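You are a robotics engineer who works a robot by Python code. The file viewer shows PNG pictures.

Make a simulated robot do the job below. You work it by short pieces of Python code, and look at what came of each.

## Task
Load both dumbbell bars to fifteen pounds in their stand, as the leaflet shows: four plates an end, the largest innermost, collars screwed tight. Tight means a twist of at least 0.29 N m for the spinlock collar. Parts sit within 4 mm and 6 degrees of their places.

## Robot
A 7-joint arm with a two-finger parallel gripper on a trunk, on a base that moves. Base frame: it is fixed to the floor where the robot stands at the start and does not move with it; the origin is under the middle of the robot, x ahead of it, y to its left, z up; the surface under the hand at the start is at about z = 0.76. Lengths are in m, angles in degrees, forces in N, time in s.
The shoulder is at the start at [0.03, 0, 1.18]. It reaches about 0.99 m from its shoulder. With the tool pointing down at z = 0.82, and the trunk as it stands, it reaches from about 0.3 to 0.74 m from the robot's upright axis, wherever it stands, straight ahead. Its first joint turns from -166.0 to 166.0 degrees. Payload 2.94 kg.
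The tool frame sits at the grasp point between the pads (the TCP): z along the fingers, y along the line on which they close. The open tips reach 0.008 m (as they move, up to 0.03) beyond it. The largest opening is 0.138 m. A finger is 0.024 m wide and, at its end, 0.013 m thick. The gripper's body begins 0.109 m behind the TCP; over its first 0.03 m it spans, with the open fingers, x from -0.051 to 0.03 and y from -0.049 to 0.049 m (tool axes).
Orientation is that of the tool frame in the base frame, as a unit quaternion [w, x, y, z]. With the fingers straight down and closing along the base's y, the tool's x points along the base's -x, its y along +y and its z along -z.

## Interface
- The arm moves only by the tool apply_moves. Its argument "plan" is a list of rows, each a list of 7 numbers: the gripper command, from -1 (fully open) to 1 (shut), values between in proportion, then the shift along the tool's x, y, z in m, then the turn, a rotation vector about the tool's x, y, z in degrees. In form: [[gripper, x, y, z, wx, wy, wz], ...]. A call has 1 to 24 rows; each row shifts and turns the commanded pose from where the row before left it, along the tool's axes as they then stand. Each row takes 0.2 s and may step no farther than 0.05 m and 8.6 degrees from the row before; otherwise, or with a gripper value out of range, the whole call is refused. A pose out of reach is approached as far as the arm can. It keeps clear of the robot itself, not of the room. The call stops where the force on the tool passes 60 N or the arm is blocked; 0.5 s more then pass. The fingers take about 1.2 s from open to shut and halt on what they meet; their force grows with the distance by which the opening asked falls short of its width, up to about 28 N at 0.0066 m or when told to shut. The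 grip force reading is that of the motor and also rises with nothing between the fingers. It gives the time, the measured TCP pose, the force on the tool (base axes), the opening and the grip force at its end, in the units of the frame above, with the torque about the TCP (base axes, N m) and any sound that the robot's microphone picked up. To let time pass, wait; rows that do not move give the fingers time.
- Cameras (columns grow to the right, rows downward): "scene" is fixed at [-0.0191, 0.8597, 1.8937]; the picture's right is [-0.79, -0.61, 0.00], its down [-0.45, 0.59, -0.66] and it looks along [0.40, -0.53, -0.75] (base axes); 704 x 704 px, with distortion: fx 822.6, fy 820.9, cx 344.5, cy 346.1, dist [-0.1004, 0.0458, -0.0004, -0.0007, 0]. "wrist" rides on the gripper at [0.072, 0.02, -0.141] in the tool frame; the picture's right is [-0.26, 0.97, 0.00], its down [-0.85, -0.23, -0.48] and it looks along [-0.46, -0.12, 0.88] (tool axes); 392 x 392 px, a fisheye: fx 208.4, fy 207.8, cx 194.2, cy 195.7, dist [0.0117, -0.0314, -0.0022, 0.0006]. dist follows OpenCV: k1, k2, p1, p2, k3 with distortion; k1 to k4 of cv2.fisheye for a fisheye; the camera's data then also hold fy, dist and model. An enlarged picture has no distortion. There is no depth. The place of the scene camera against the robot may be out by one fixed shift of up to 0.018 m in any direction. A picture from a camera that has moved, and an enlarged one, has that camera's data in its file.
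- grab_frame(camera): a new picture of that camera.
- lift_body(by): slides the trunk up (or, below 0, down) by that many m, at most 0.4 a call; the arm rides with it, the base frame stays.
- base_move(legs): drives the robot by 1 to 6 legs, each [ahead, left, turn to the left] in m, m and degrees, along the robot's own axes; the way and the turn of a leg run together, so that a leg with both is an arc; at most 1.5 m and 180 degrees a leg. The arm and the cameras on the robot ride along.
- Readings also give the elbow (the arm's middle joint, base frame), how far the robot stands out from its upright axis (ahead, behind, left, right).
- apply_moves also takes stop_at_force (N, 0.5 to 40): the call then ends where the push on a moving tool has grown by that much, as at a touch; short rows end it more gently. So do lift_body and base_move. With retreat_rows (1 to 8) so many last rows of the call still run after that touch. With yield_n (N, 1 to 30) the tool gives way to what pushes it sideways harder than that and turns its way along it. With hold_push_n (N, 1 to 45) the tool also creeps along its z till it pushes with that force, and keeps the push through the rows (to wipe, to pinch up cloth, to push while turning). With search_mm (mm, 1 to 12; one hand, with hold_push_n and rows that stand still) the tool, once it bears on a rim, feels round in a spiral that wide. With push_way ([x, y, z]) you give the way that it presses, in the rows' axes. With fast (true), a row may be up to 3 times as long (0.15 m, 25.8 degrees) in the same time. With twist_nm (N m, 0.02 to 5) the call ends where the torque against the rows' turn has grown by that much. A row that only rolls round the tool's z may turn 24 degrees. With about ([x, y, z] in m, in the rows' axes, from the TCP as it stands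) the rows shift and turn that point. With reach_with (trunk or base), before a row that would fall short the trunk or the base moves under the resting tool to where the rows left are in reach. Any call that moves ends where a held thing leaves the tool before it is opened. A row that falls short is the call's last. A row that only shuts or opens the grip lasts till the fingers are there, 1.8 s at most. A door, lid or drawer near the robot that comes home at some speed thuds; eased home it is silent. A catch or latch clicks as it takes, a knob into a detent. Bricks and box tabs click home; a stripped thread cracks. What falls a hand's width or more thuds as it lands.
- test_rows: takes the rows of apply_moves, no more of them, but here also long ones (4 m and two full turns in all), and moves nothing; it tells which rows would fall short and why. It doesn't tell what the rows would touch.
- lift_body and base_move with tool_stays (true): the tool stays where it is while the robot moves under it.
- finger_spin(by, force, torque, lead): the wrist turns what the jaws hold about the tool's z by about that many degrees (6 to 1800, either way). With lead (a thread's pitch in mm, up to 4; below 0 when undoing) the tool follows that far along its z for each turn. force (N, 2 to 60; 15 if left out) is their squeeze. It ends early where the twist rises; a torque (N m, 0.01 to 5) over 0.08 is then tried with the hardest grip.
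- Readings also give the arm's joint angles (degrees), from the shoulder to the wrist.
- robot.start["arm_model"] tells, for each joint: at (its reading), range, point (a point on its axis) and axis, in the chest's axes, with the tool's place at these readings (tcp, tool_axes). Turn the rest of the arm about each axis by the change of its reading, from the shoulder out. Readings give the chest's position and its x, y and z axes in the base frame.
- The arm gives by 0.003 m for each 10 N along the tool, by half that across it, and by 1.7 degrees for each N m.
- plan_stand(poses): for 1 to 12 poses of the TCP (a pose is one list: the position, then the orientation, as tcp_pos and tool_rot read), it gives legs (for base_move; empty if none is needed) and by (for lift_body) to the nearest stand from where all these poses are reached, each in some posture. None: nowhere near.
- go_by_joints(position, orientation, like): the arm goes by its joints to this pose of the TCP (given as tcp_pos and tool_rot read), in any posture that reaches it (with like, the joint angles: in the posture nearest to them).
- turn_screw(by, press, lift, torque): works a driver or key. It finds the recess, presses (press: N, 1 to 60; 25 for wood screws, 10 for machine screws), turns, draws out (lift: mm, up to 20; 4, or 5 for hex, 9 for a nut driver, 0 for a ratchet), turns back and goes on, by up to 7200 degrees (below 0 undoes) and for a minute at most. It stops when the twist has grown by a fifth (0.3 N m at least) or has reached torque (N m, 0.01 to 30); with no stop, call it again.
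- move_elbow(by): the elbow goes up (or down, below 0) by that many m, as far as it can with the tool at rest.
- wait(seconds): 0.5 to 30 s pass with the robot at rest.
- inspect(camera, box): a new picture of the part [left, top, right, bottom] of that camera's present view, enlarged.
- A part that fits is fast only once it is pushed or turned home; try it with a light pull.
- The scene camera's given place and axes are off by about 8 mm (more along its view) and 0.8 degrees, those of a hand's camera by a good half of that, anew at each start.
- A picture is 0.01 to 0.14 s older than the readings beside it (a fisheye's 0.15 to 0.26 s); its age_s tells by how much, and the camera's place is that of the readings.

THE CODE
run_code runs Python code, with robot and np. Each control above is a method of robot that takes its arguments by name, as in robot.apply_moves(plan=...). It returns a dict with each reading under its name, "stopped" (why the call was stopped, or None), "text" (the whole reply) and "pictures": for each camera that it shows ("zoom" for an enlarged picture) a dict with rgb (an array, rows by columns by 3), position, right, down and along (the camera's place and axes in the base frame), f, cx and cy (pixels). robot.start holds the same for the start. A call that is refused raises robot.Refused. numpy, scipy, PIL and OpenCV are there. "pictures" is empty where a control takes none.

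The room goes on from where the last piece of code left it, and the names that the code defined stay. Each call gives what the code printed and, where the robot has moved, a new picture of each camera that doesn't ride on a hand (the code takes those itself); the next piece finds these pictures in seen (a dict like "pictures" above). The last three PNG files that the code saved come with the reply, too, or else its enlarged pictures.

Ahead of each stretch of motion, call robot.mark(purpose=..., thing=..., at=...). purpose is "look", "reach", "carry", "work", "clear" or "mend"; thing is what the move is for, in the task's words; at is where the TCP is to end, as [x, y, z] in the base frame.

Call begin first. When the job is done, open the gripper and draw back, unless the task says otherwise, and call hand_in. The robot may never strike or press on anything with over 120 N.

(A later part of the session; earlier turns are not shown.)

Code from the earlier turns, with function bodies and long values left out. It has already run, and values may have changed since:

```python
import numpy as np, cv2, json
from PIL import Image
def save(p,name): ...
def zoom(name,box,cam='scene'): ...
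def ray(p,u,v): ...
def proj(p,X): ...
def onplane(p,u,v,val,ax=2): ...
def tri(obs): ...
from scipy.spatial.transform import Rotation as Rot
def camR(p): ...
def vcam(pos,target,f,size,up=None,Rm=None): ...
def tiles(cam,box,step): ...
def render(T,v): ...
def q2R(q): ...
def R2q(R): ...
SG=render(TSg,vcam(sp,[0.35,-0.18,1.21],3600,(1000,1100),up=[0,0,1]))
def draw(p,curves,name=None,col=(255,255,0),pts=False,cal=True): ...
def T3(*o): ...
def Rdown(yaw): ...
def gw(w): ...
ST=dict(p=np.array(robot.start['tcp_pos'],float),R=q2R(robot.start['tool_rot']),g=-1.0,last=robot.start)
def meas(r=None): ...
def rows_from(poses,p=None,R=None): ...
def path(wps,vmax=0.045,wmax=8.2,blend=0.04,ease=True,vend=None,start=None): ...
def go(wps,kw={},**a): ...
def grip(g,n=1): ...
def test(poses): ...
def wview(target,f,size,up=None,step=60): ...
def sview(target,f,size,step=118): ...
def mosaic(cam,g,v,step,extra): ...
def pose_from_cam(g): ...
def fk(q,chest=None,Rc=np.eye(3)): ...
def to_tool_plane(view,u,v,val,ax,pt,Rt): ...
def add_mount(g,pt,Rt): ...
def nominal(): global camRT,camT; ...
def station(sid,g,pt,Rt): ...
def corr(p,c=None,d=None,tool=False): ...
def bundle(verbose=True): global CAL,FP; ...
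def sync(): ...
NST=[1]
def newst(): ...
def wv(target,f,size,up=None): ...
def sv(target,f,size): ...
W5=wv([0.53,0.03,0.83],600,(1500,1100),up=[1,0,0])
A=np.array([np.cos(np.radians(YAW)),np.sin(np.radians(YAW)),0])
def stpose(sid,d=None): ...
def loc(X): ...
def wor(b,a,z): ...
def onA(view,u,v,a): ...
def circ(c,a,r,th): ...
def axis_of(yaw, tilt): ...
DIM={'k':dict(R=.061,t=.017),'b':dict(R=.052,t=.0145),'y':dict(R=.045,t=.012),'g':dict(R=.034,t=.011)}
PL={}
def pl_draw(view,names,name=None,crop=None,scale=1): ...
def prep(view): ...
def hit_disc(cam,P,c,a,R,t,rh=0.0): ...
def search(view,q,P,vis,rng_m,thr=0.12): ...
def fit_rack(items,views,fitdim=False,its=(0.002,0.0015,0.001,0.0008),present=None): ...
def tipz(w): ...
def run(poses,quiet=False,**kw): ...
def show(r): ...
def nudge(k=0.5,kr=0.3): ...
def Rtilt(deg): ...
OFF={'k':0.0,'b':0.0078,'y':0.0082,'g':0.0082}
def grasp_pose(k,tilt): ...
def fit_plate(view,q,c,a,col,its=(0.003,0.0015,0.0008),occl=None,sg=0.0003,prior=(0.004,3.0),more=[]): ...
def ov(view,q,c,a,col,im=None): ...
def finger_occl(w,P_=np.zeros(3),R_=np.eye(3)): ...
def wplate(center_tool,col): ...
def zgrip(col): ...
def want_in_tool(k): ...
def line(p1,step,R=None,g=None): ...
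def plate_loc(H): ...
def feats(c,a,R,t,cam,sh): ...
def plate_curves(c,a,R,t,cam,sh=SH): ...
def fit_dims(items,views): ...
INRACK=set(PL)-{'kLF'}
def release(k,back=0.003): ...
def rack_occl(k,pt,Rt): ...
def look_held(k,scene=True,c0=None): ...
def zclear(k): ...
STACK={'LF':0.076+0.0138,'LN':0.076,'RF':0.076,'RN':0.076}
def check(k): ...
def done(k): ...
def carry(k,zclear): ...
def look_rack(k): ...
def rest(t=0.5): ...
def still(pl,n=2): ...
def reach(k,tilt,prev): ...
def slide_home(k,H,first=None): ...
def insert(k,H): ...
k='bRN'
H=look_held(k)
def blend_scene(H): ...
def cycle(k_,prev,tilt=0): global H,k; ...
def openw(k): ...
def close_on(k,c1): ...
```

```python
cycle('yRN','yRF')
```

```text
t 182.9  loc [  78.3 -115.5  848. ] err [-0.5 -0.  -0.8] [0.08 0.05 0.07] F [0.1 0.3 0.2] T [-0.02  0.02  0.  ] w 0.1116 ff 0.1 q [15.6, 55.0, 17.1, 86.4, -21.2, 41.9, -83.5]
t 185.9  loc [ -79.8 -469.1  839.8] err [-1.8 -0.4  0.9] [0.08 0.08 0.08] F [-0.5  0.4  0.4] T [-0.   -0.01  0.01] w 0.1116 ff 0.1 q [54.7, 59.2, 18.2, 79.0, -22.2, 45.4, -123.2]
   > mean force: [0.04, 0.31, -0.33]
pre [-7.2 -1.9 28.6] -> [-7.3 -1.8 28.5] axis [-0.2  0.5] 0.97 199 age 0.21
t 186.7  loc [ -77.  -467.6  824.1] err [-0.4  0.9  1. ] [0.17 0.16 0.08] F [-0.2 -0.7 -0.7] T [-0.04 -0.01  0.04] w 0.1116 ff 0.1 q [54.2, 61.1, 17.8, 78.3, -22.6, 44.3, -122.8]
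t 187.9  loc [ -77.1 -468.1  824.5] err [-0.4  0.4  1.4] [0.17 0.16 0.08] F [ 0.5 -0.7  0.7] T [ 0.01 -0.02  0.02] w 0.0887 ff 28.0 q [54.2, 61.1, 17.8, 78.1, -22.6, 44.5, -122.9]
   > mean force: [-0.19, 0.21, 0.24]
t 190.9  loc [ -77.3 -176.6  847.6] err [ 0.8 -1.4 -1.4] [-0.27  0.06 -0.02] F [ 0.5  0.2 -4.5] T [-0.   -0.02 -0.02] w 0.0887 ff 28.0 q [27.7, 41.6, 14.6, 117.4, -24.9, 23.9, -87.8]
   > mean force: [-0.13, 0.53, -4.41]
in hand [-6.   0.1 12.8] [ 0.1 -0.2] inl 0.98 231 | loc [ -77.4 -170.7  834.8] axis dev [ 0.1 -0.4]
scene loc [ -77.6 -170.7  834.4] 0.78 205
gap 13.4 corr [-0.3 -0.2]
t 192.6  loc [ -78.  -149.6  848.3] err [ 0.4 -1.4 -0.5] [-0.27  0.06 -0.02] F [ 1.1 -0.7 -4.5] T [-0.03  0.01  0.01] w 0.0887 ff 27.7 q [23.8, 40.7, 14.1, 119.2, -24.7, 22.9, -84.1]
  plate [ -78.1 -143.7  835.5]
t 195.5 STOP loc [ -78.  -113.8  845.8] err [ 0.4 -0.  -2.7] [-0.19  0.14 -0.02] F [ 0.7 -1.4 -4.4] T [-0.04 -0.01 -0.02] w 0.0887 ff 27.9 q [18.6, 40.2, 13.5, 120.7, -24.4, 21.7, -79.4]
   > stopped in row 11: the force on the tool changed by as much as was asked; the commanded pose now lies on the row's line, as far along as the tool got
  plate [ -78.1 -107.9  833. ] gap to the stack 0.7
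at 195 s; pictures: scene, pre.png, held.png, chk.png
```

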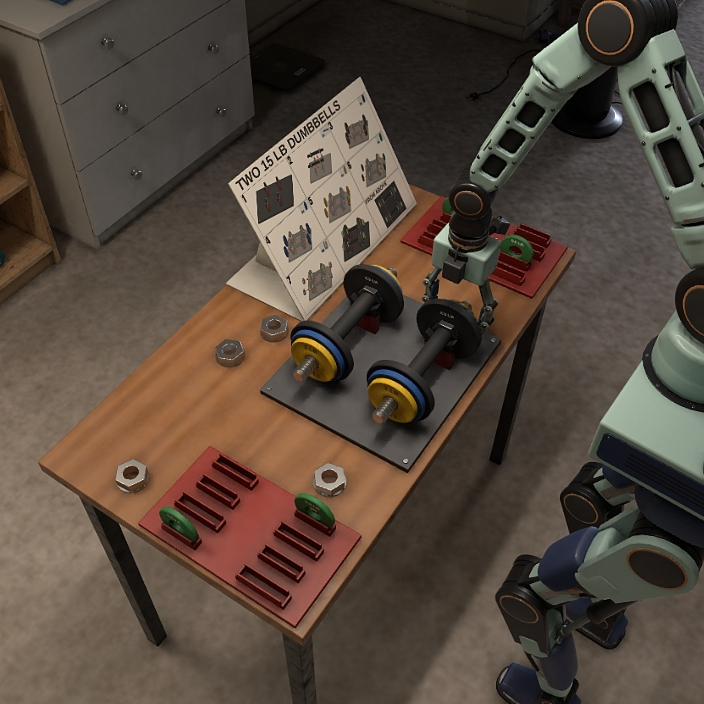

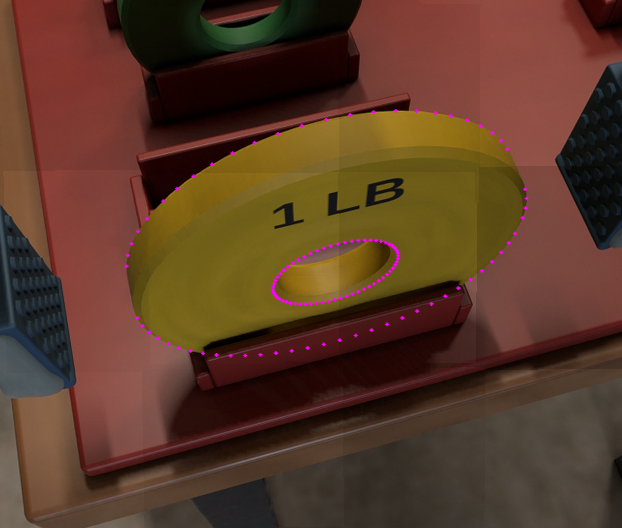

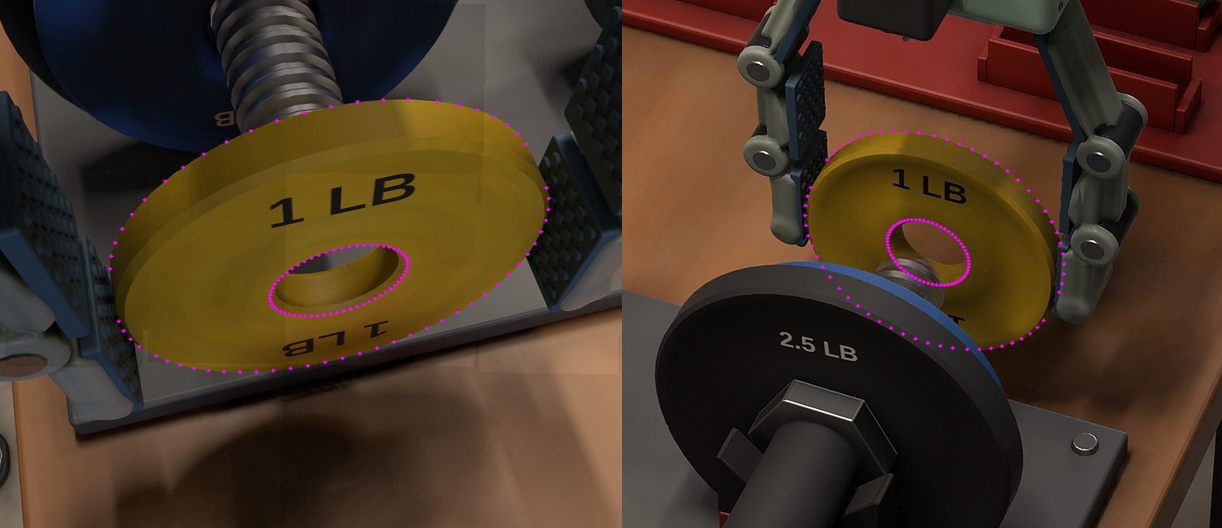

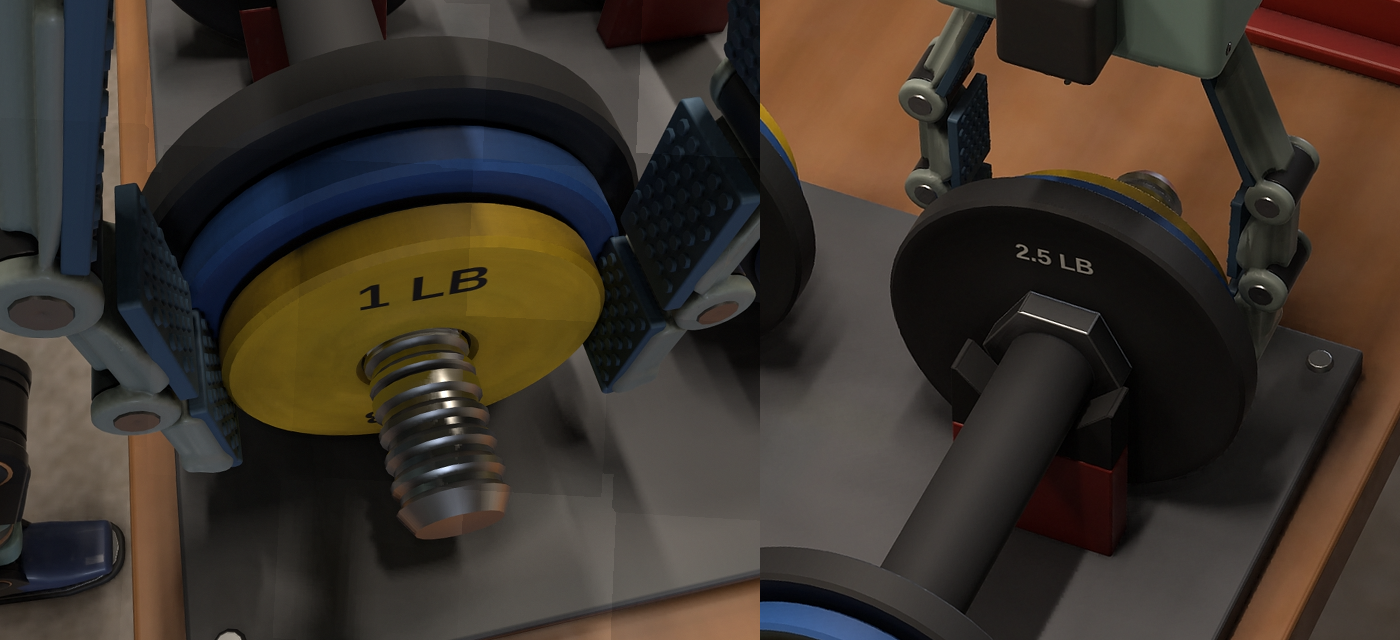

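```python
def zgrip(col): return tipz(2*DIM[col]['R'])-(0.011 if col=='g' else 0.013)
def grasp_pose(k,tilt):
    p=PL[k];side=1 if k[1]=='L' else -1;R=Rtilt(tilt)
    return p['c']+side*OFF[k[0]]*A-R[:,2]*zgrip(k[0]),R
OFF['g']=0.0076
cycle('gRN','yRN')
```

```text
t 196.6  loc [ -79.4 -114.   848.1] err [-1.   0.8 -0.4] [-0.19  0.14 -0.02] F [0.1 0.1 0.1] T [-0.01 -0.04 -0.01] w 0.1116 ff 0.0 q [18.7, 40.1, 13.6, 120.8, -24.4, 21.8, -79.5]
t 198.8  loc [ -77.1 -379.6  836. ] err [0.9 1.6 2. ] [-0.24  0.09  0.  ] F [-1.2 -0.2 -0.3] T [ 0.02 -0.01 -0.04] w 0.0915 ff 0.1 q [49.6, 52.9, 17.9, 94.9, -24.8, 36.2, -112.3]
   > mean force: [0.21, -0.06, -0.8]
pre [-6.2  0.7 34.4] -> [-5.7  0.2 34.2] axis [-0.2  0.1] 0.97 155 age 0.215
t 199.7  loc [ -77.7 -381.3  818.3] err [0.5 1.1 0.2] [-0.24  0.09  0.  ] F [-0.  -0.1  0.2] T [-0.03 -0.02  0.02] w 0.0915 ff 0.0 q [49.2, 54.9, 17.2, 94.0, -25.4, 34.9, -112.0]
t 200.9  loc [ -78.6 -381.5  817.6] err [-0.4  1.  -0.5] [-0.32  0.01  0.  ] F [-0.6  0.3  0.6] T [0.02 0.01 0.  ] w 0.0689 ff 27.9 q [49.3, 55.0, 17.2, 94.1, -25.4, 34.7, -112.0]
   > mean force: [-0.07, -0.06, 0.03]
t 203.0  loc [ -78.1 -172.   854.9] err [0.  3.4 0.7] [-0.26  0.01  0.  ] F [-0.  -0.2 -2.2] T [0.02 0.01 0.01] w 0.0689 ff 27.6 q [27.7, 40.4, 15.3, 118.2, -25.2, 24.4, -86.8]
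   > mean force: [-0.05, 0.53, -2.53]
in hand [-8.5 -0.  16.6] [ 0.1 -0.7] inl 0.97 222 | loc [ -78.1 -163.5  838.2] axis dev [ 0.1 -1. ]
scene loc [ -78.1 -163.5  838.7] 0.78 180
gap 6.7 corr [ 0.  -3.1]
t 204.4  loc [ -77.  -150.9  852. ] err [1.1 2.5 0.9] [-0.26  0.01  0.  ] F [-0.3  0.  -2.5] T [-0.03 -0.01 -0.04] w 0.0689 ff 27.5 q [24.5, 40.3, 14.7, 119.2, -25.2, 23.4, -84.0]
  plate [ -77.  -142.5  835.4]
t 206.9 STOP loc [ -76.9 -125.8  850.6] err [ 1.8  0.  -0.3] [-0.34  0.09  0.08] F [ 0.4 -2.  -2.3] T [-0.11 -0.   -0.01] w 0.0689 ff 27.6 q [20.4, 39.9, 14.0, 120.4, -25.1, 22.4, -80.2]
   > stopped in row 9: the force on the tool changed by as much as was asked; the commanded pose now lies on the row's line, as far along as the tool got
  plate [ -76.9 -117.4  833.9] gap to the stack 0.1
at 207 s; pictures: scene, pre.png, held.png, chk.png
```

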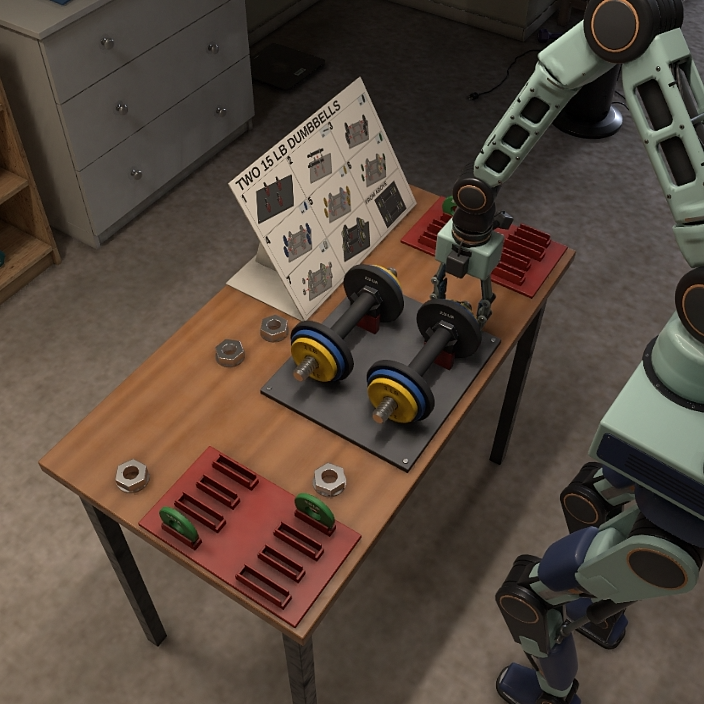

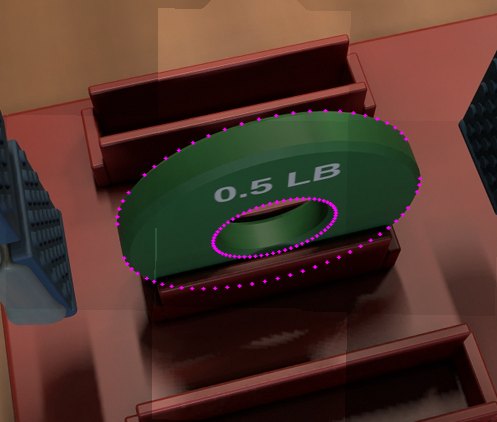

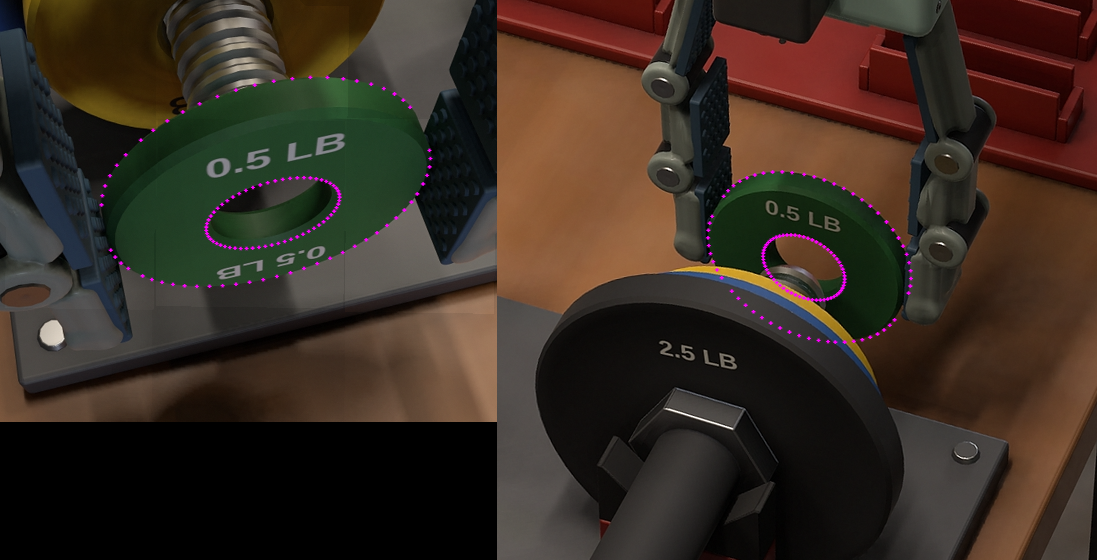

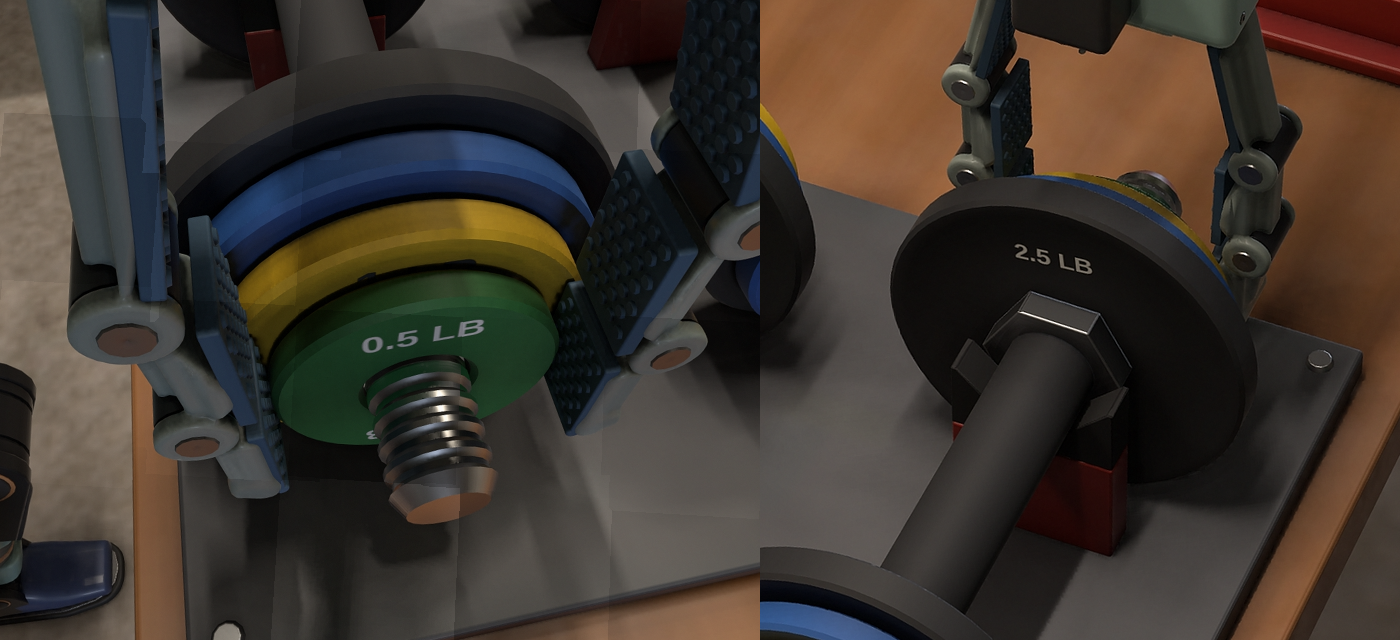

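```python
cycle('gRF','gRN')
```

```text
t 208.1  loc [ -79.  -126.   849.5] err [-0.3  0.9 -1.4] [-0.34  0.09  0.08] F [ 0.7 -0.3 -1.3] T [ 0.01 -0.02 -0.02] w 0.0921 ff 0.0 q [20.4, 40.0, 13.9, 120.5, -25.2, 22.2, -80.2]
t 210.9  loc [  79.8 -421.9  833.6] err [ 1.6  3.4 -0.4] [ 0.08 -0.08  0.  ] F [ 0.3 -1.2 -0.9] T [ 0.01 -0.   -0.02] w 0.0921 ff 0.1 q [38.5, 74.9, 20.2, 45.9, -21.9, 62.0, -116.3]
   > mean force: [0.42, -0.45, -0.06]
pre [-4.2  1.5 32.4] -> [-4.6  1.1 31.8] axis [-0.1  0.5] 0.95 149 age 0.219
t 211.9  loc [  77.9 -425.9  820.5] err [0.5 1.6 0.9] [ 0.16 -0.17 -0.08] F [-0.3 -0.5  0.2] T [-0.   -0.02  0.02] w 0.0921 ff 0.1 q [38.5, 76.7, 20.0, 44.6, -22.1, 61.4, -116.8]
t 213.0  loc [  78.  -425.7  820.4] err [0.6 1.8 0.8] [ 0.08 -0.08 -0.08] F [0.5 0.2 0.8] T [ 0.    0.04 -0.01] w 0.0691 ff 27.5 q [38.5, 76.7, 20.0, 44.6, -22.1, 61.4, -116.8]
   > mean force: [0.12, 0.35, 0.32]
t 215.3  loc [  77.6 -175.5  854.5] err [-0.5 -0.1  0.3] [ 0.06 -0.07 -0.06] F [-0.8  0.1 -1.2] T [-0.02  0.   -0.01] w 0.0691 ff 27.6 q [22.4, 55.6, 18.6, 83.9, -22.0, 44.0, -89.5]
   > mean force: [0.23, 0.25, -2.49]
in hand [-7.9 -0.  18.3] [ 0.1 -0.3] inl 0.96 225 | loc [  77.6 -167.9  836.3] axis dev [ 0.1 -0.2]
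scene loc [  78.5 -167.9  837.1] 0.8 207
gap 11.1 corr [-0.1 -1.5]
t 217.0  loc [  77.7 -148.8  853. ] err [-0.3 -0.4  0.3] [-0.02 -0.15 -0.06] F [ 1.8  0.4 -2.7] T [-0.02 -0.08  0.01] w 0.0691 ff 28.1 q [19.7, 54.9, 18.3, 85.9, -22.1, 42.6, -86.4]
  plate [  77.7 -140.9  834.7]
t 219.5 STOP loc [  79.7 -125.6  853. ] err [ 1.1 -0.   0.3] [-0.35 -0.13 -0.15] F [-0.3 -2.1 -2.2] T [-0.05  0.01  0.03] w 0.0691 ff 27.3 q [17.1, 54.6, 17.9, 86.5, -22.2, 42.3, -83.7]
   > stopped in row 8: the force on the tool changed by as much as was asked; the commanded pose now lies on the row's line, as far along as the tool got
  plate [  79.8 -117.8  834.7] gap to the stack 0.2
at 219 s; pictures: scene, pre.png, held.png, chk.png
```

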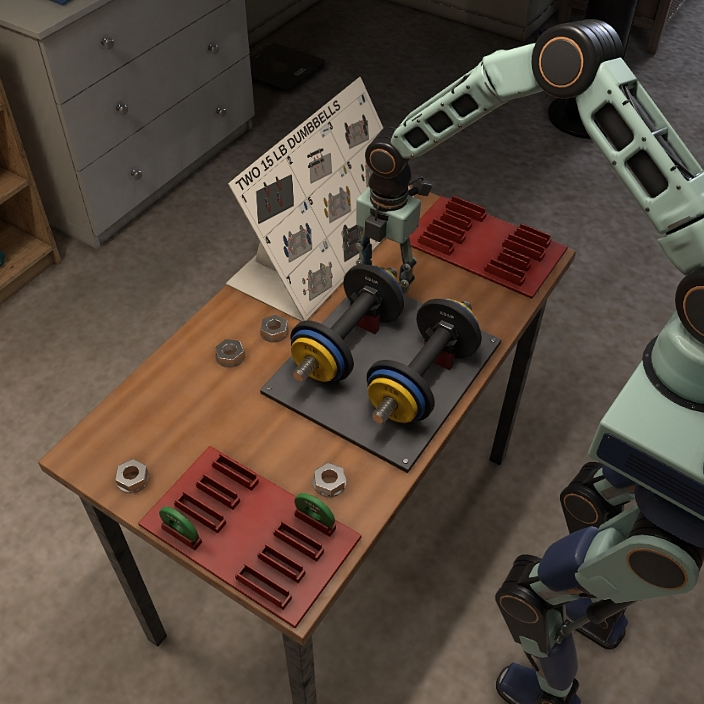

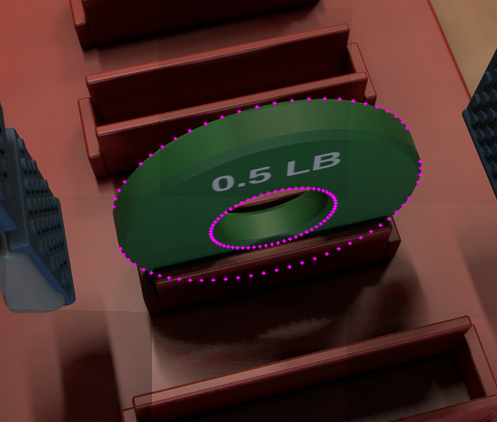

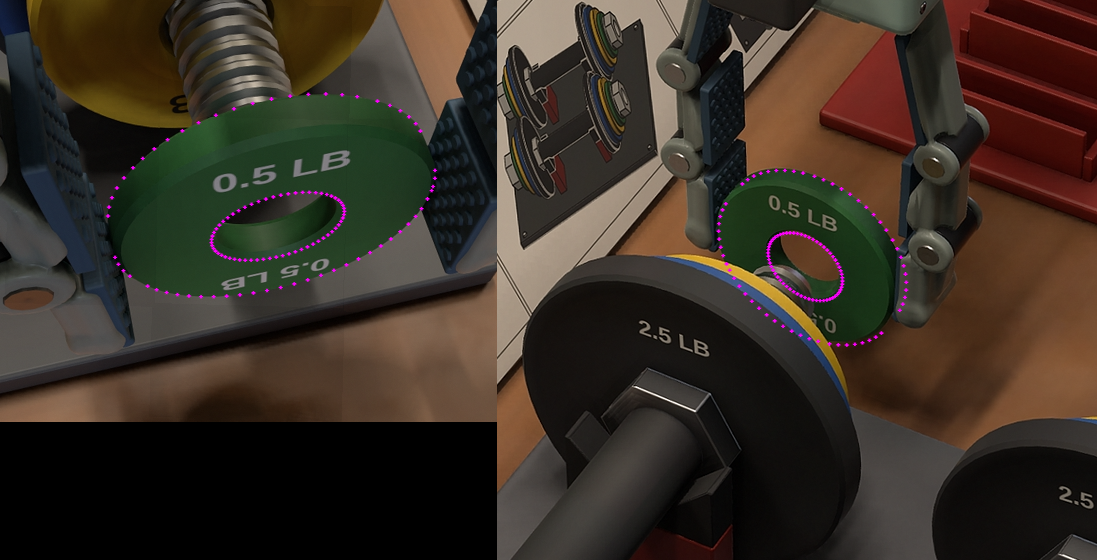

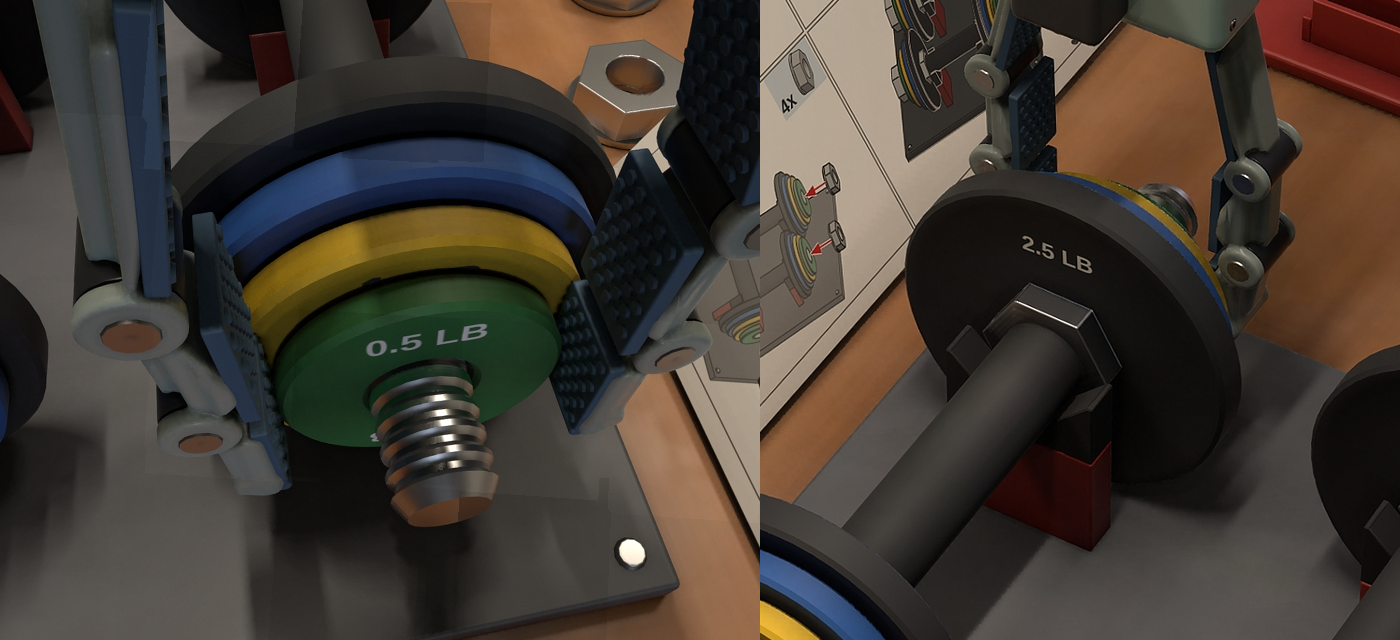

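```python
cycle('gLN','gRF')
```

```text
t 220.4  loc [  79.  -125.   851.5] err [ 0.5  1.5 -1.2] [-0.27 -0.22 -0.06] F [ 0.6 -0.1  0.5] T [-0.05 -0.03  0.07] w 0.0911 ff 0.0 q [17.0, 54.7, 17.9, 86.6, -22.3, 42.1, -83.7]
t 224.4  loc [-79.  339.2 833.5] err [-1.   2.1 -0.5] [ 0.08 -0.08 -0.08] F [-0.6 -0.2  0.1] T [ 0.01 -0.02  0.01] w 0.0914 ff 0.1 q [-34.8, 55.3, 18.1, 89.6, -24.0, 38.9, -29.6]
   > mean force: [0.33, 0.26, 0.03]
pre [ 9.7 -0.9 32.4] -> [10.9  0.  32. ] axis [0.1 0.4] 0.93 164 age 0.209
t 225.3  loc [-77.4 337.4 819.8] err [0.6 2.4 0.4] [ 0.08 -0.08 -0.08] F [ 0.6 -1.  -0.5] T [ 0.02  0.01 -0.03] w 0.0914 ff 0.1 q [-34.9, 56.8, 17.5, 89.4, -24.4, 37.5, -29.5]
t 226.4  loc [-77.4 337.4 819.9] err [0.6 2.4 0.5] [ 0.08 -0.08 -0.08] F [-1.   0.1 -1. ] T [ 0.02 -0.01  0.01] w 0.0691 ff 28.2 q [-34.9, 56.8, 17.5, 89.4, -24.4, 37.5, -29.4]
   > mean force: [-0.22, 0.1, -0.07]
t 228.3  loc [-77.5 175.5 852.6] err [ 0.6  0.1 -1.6] [-0.26  0.11  0.02] F [ 0.6  0.1 -2.4] T [-0.05  0.01 -0.03] w 0.0691 ff 27.2 q [-17.8, 43.6, 17.5, 111.6, -25.9, 28.7, -40.2]
   > mean force: [-0.44, -0.21, -2.63]
in hand [ 8.2 -0.  17.8] [0.  0.3] inl 0.98 221 | loc [-77.7 167.2 834.8] axis dev [0.1 0.1]
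scene loc [-76.8 167.2 834.6] 0.94 165
gap 10.4 corr [-0.5 -0.4]
t 230.0  loc [-78.3 148.4 853.7] err [ 0.3  0.1 -0.1] [-0.26  0.11  0.02] F [-0.8 -0.8 -2.7] T [ 0.02  0.01 -0.02] w 0.0691 ff 28.0 q [-14.6, 42.5, 17.3, 114.3, -26.5, 27.2, -42.5]
  plate [-78.3 140.1 835.9]
t 232.0  loc [-78.8 124.5 853. ] err [-0.3  3.4 -0.3] [-0.18  0.02  0.02] F [ 0.4  4.9 -3.6] T [ 0.04 -0.01 -0.04] w 0.0691 ff 27.6 q [-11.6, 41.6, 17.2, 116.4, -27.1, 25.9, -44.7]
  plate [-78.8 116.2 835.2] gap to the stack -0.6
at 232 s; pictures: scene, pre.png, held.png, chk.png
```

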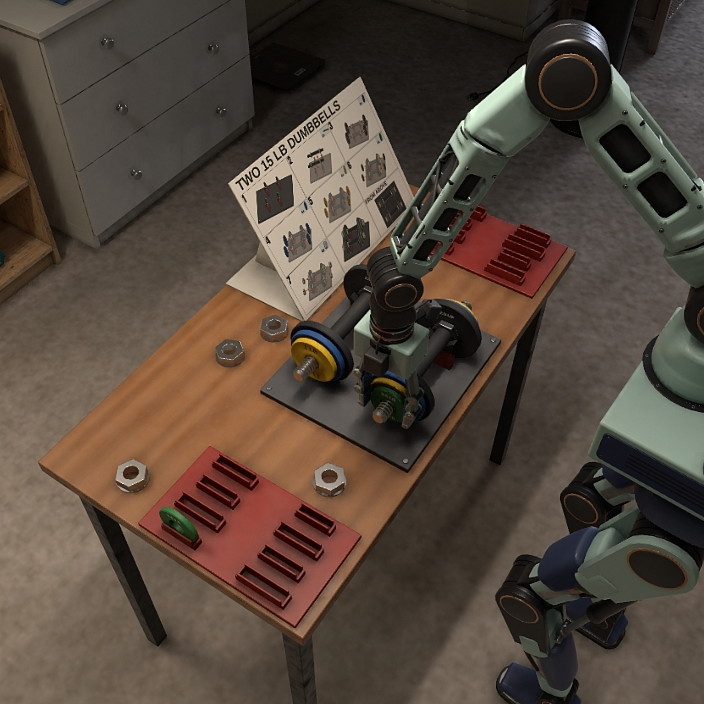

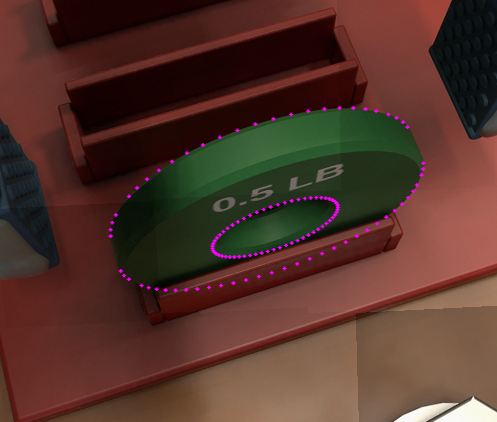

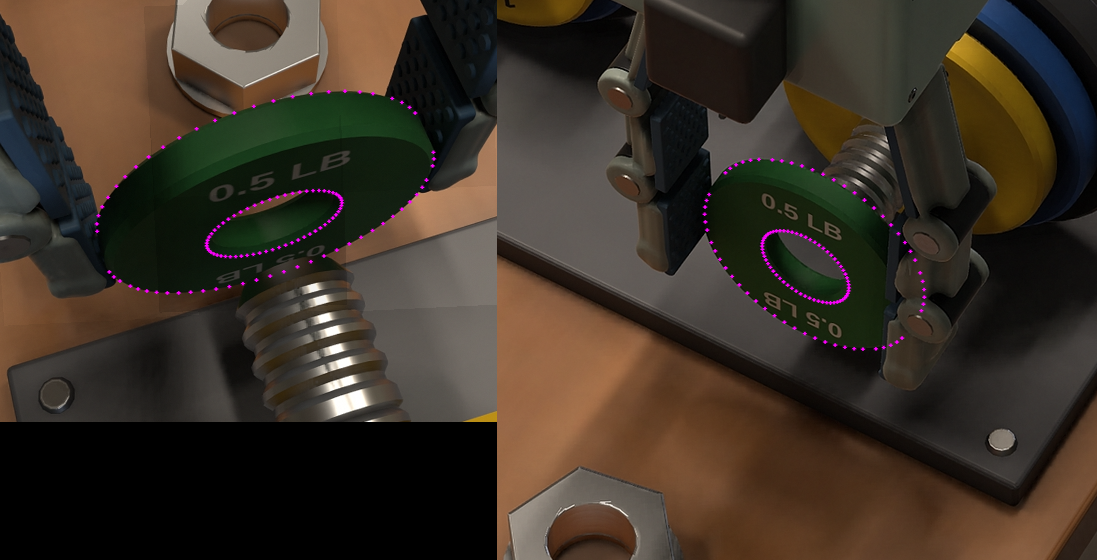

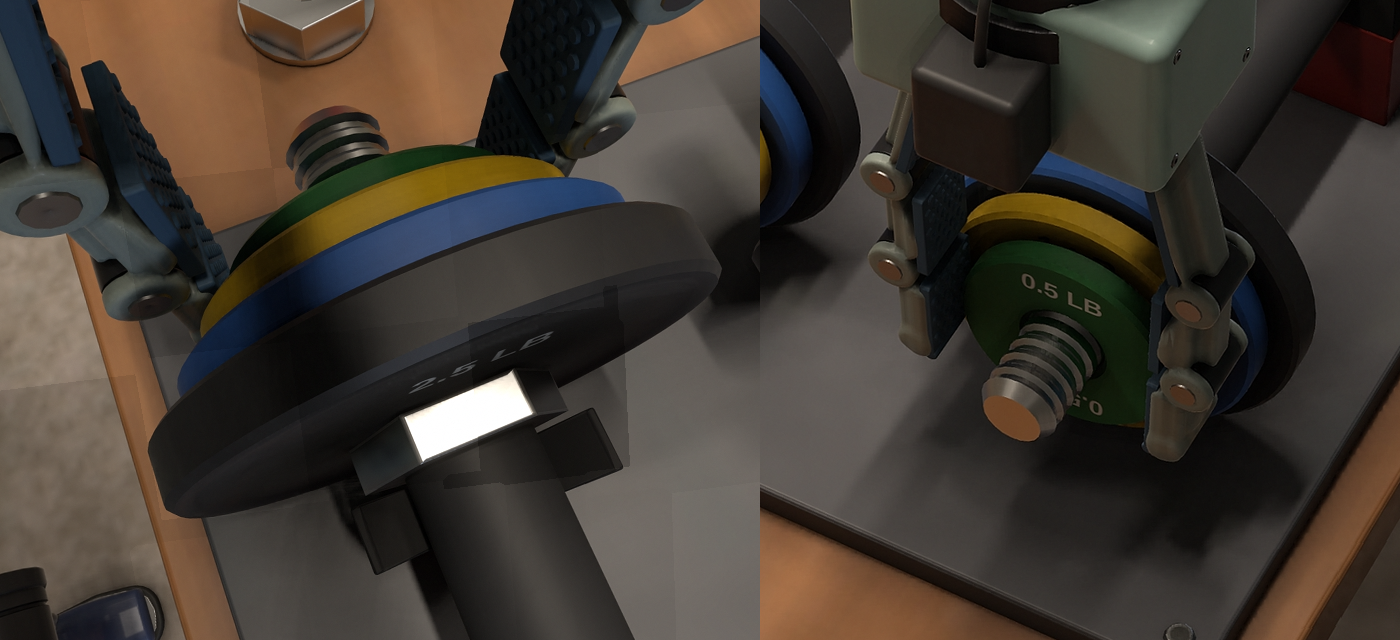

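```python
def boxedges(lo,hi):
    c=np.array([[x,y,z] for x in(lo[0],hi[0]) for y in(lo[1],hi[1]) for z in(lo[2],hi[2])])
    return [c[[i,j]] for i in range(8) for j in range(i+1,8) if bin(i^j).count('1')==1]
def handov(view,sid,name,q7=None):
    pt,Rt=stpose(sid)
    cv=boxedges([-.03,-.052,-.18],[.03,.052,-.115])+boxedges([-.051,-.017,-.165],[-.03,.017,-.125])
    cv=[c@Rt.T+pt for c in cv]
    th=np.linspace(0,2*np.pi,40)
    cv+=[circ(pt+Rt@[0,0,z],Rt[:,2],0.032,th) for z in(-.19,-.205)]
    if q7 is not None:
        ax=Rt@Rot.from_euler('z',-(q7+29.52),degrees=True).as_matrix()@np.array([-0.4926,0.8703,0])
        cv+=[circ(pt+Rt@[0,0,-.272]+ax*s,ax,0.034,th) for s in(-.04,.04)]
    return draw(view,cv,name)
handov(SG,0,'h1.png',-29.52)
pt,Rt=stpose(NST[0])
SH2=sv(pt+[0,0,0.17],3600,(900,1000));handov(SH2,NST[0],'h2.png',ST['last']['joint angles'][6])
SR=sv(wor(0,-0.40,0.775),6000,(1200,900));save(SR,'SR.png')
```

```text
at 232 s; pictures: h1.png, h2.png, SR.png
```

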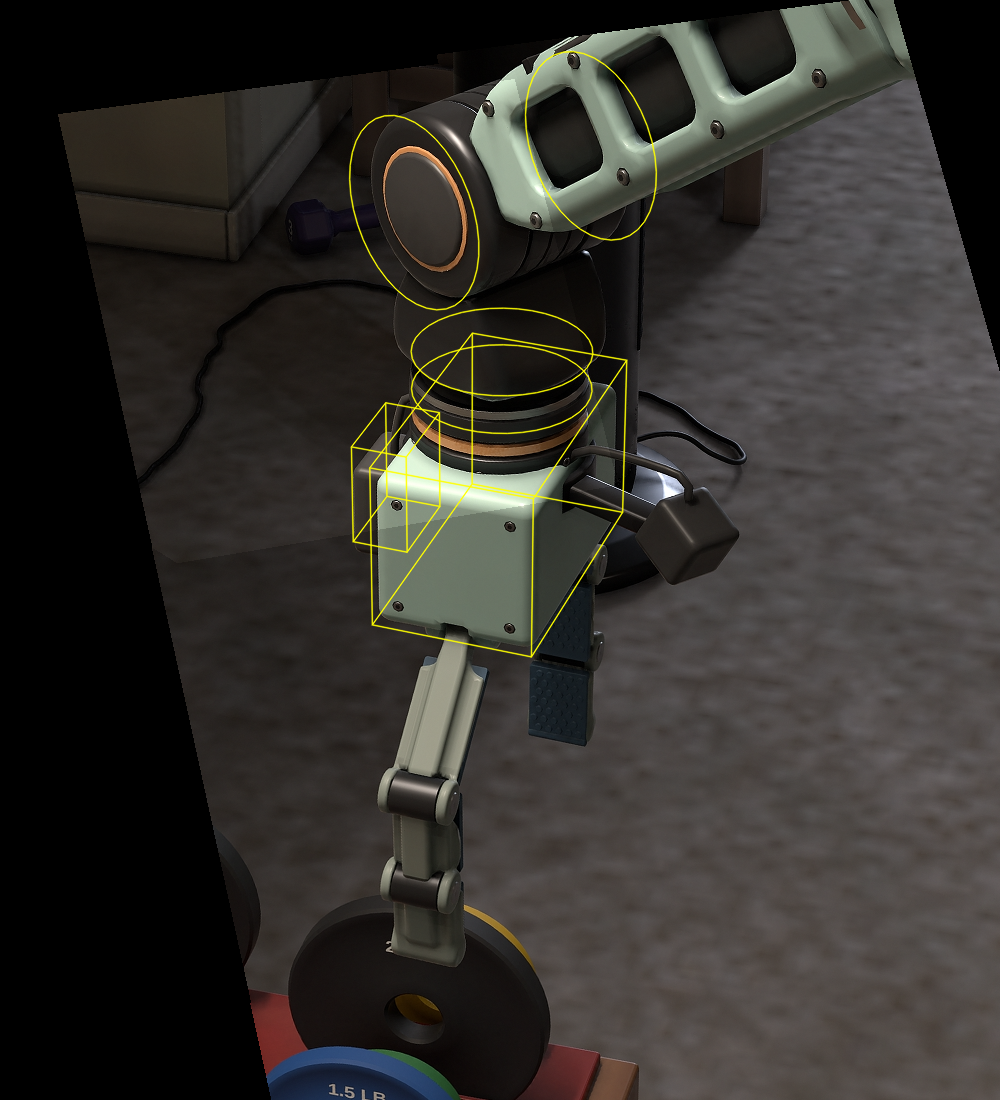

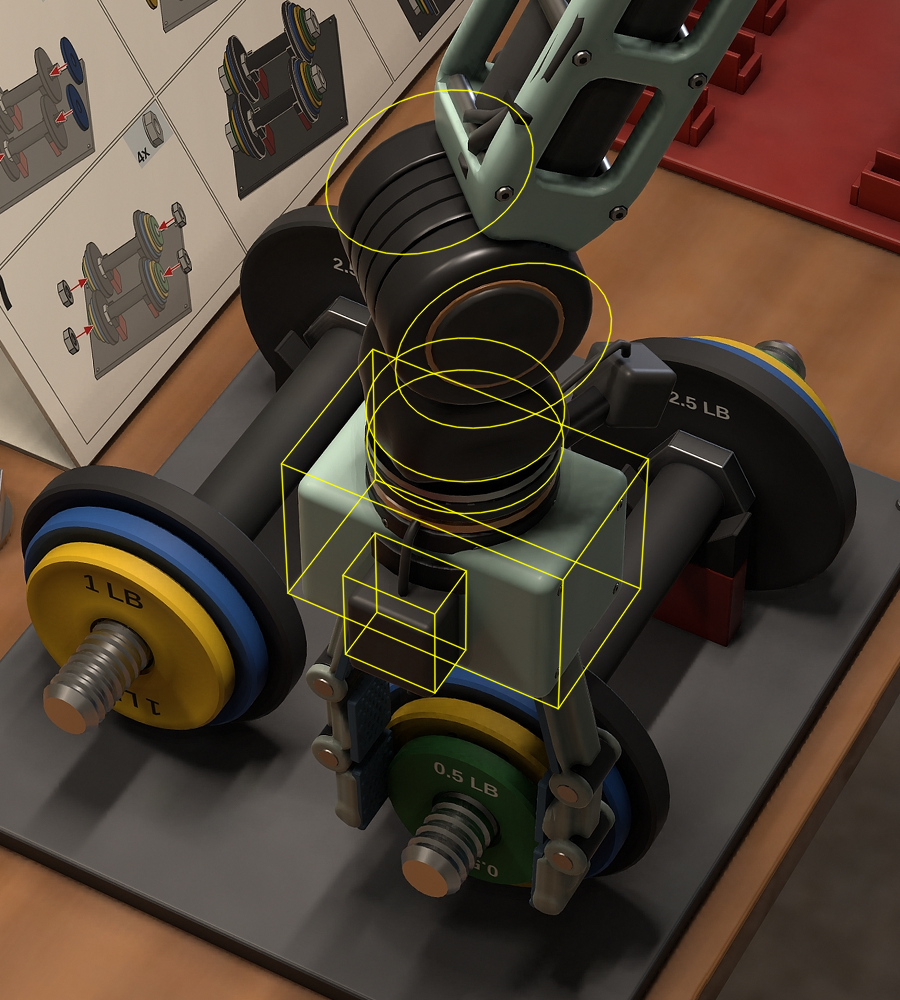

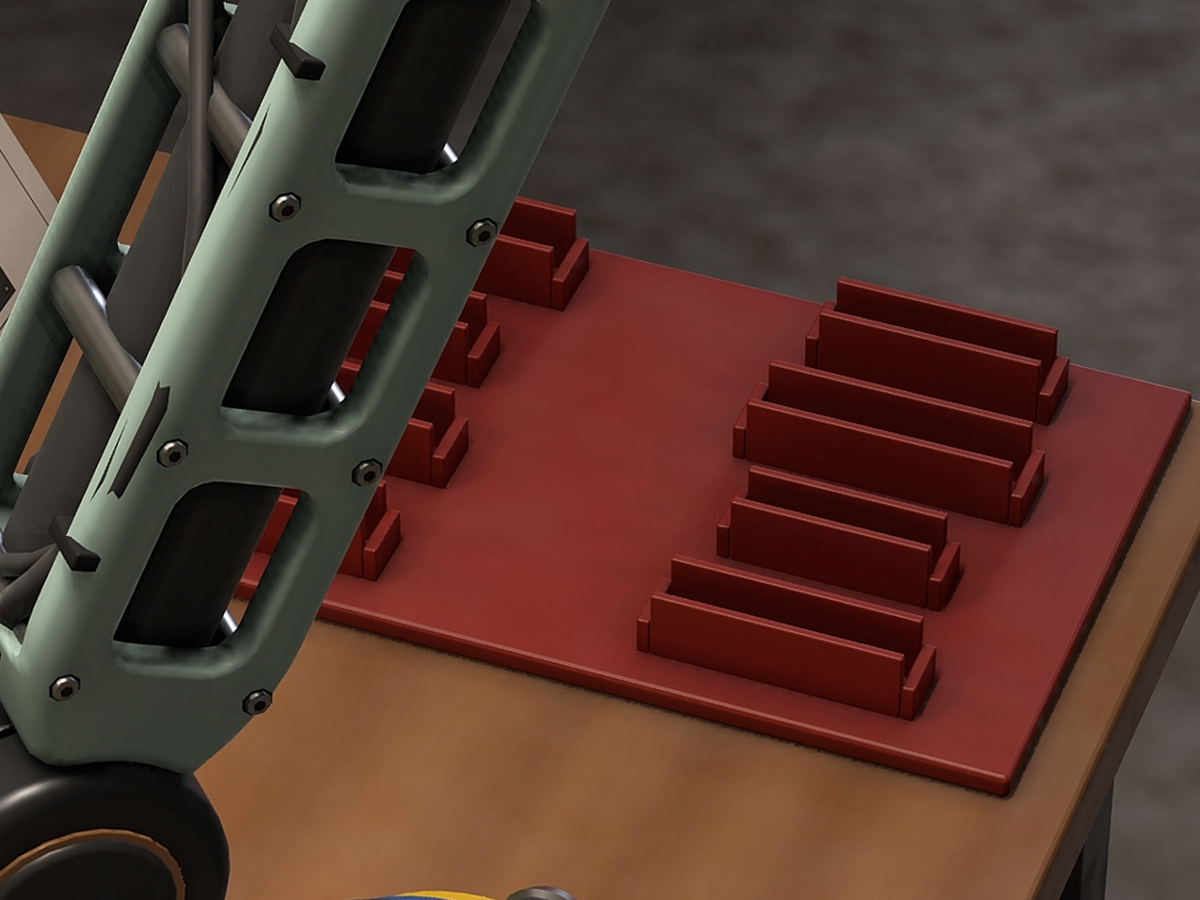

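```python
q=corr(SR)
for (ub,vb),(ut,vt) in[((899,716),(902,659)),((651,653),(652,598)),((1007,525),(1011,467))]:
    pb=onplane(q,ub,vb,0.765);print('bottom',np.round(loc(pb)*1000,1),'top',np.round(loc(onA(SR,ut,vt,loc(pb)[1]))*1000,1))
print('end stop',np.round(loc(onA(SR,912,688,loc(onplane(q,912,718,0.765))[1]))*1000,1))
# collars
SC={}
for nm,c in dict(A=wor(.2147,.4248,.77),B=wor(-.0534,.254,.77),C=np.array([.717,.12,.77]),D=np.array([.735,.205,.77])).items():
    SC[nm]=sv(c,6500,(400,400))
Image.fromarray(np.hstack([SC[n]['rgb'] for n in 'ABCD'])).save('col.png')
# thread: unrolled profile of the near bar's right end from W5, and a side view
VT=render(W5['tiles'],vcam(W5['position'],wor(.078,-.115,.877),1500,(900,400),up=[1,0,0]));VT.update(kind='w',st=W5['st']);save(VT,'thr.png')
print([np.round(loc(onplane(corr(VT),u,200,.877))*1000,1) for u in(100,450,800)])
```

```text
bottom [-113.1 -322.9  765. ] top [-113.2 -322.9  786.3]
bottom [ -40.6 -322.4  765. ] top [ -40.7 -322.4  785.6]
bottom [-116.4 -409.2  765. ] top [-116.5 -409.2  786.9]
end stop [-116.3 -323.5  776.1]
[array([ 74.4, -73.7, 877. ]), array([  73., -110.,  877.]), array([  71.4, -151. ,  877. ])]
at 232 s; pictures: col.png, thr.png
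```

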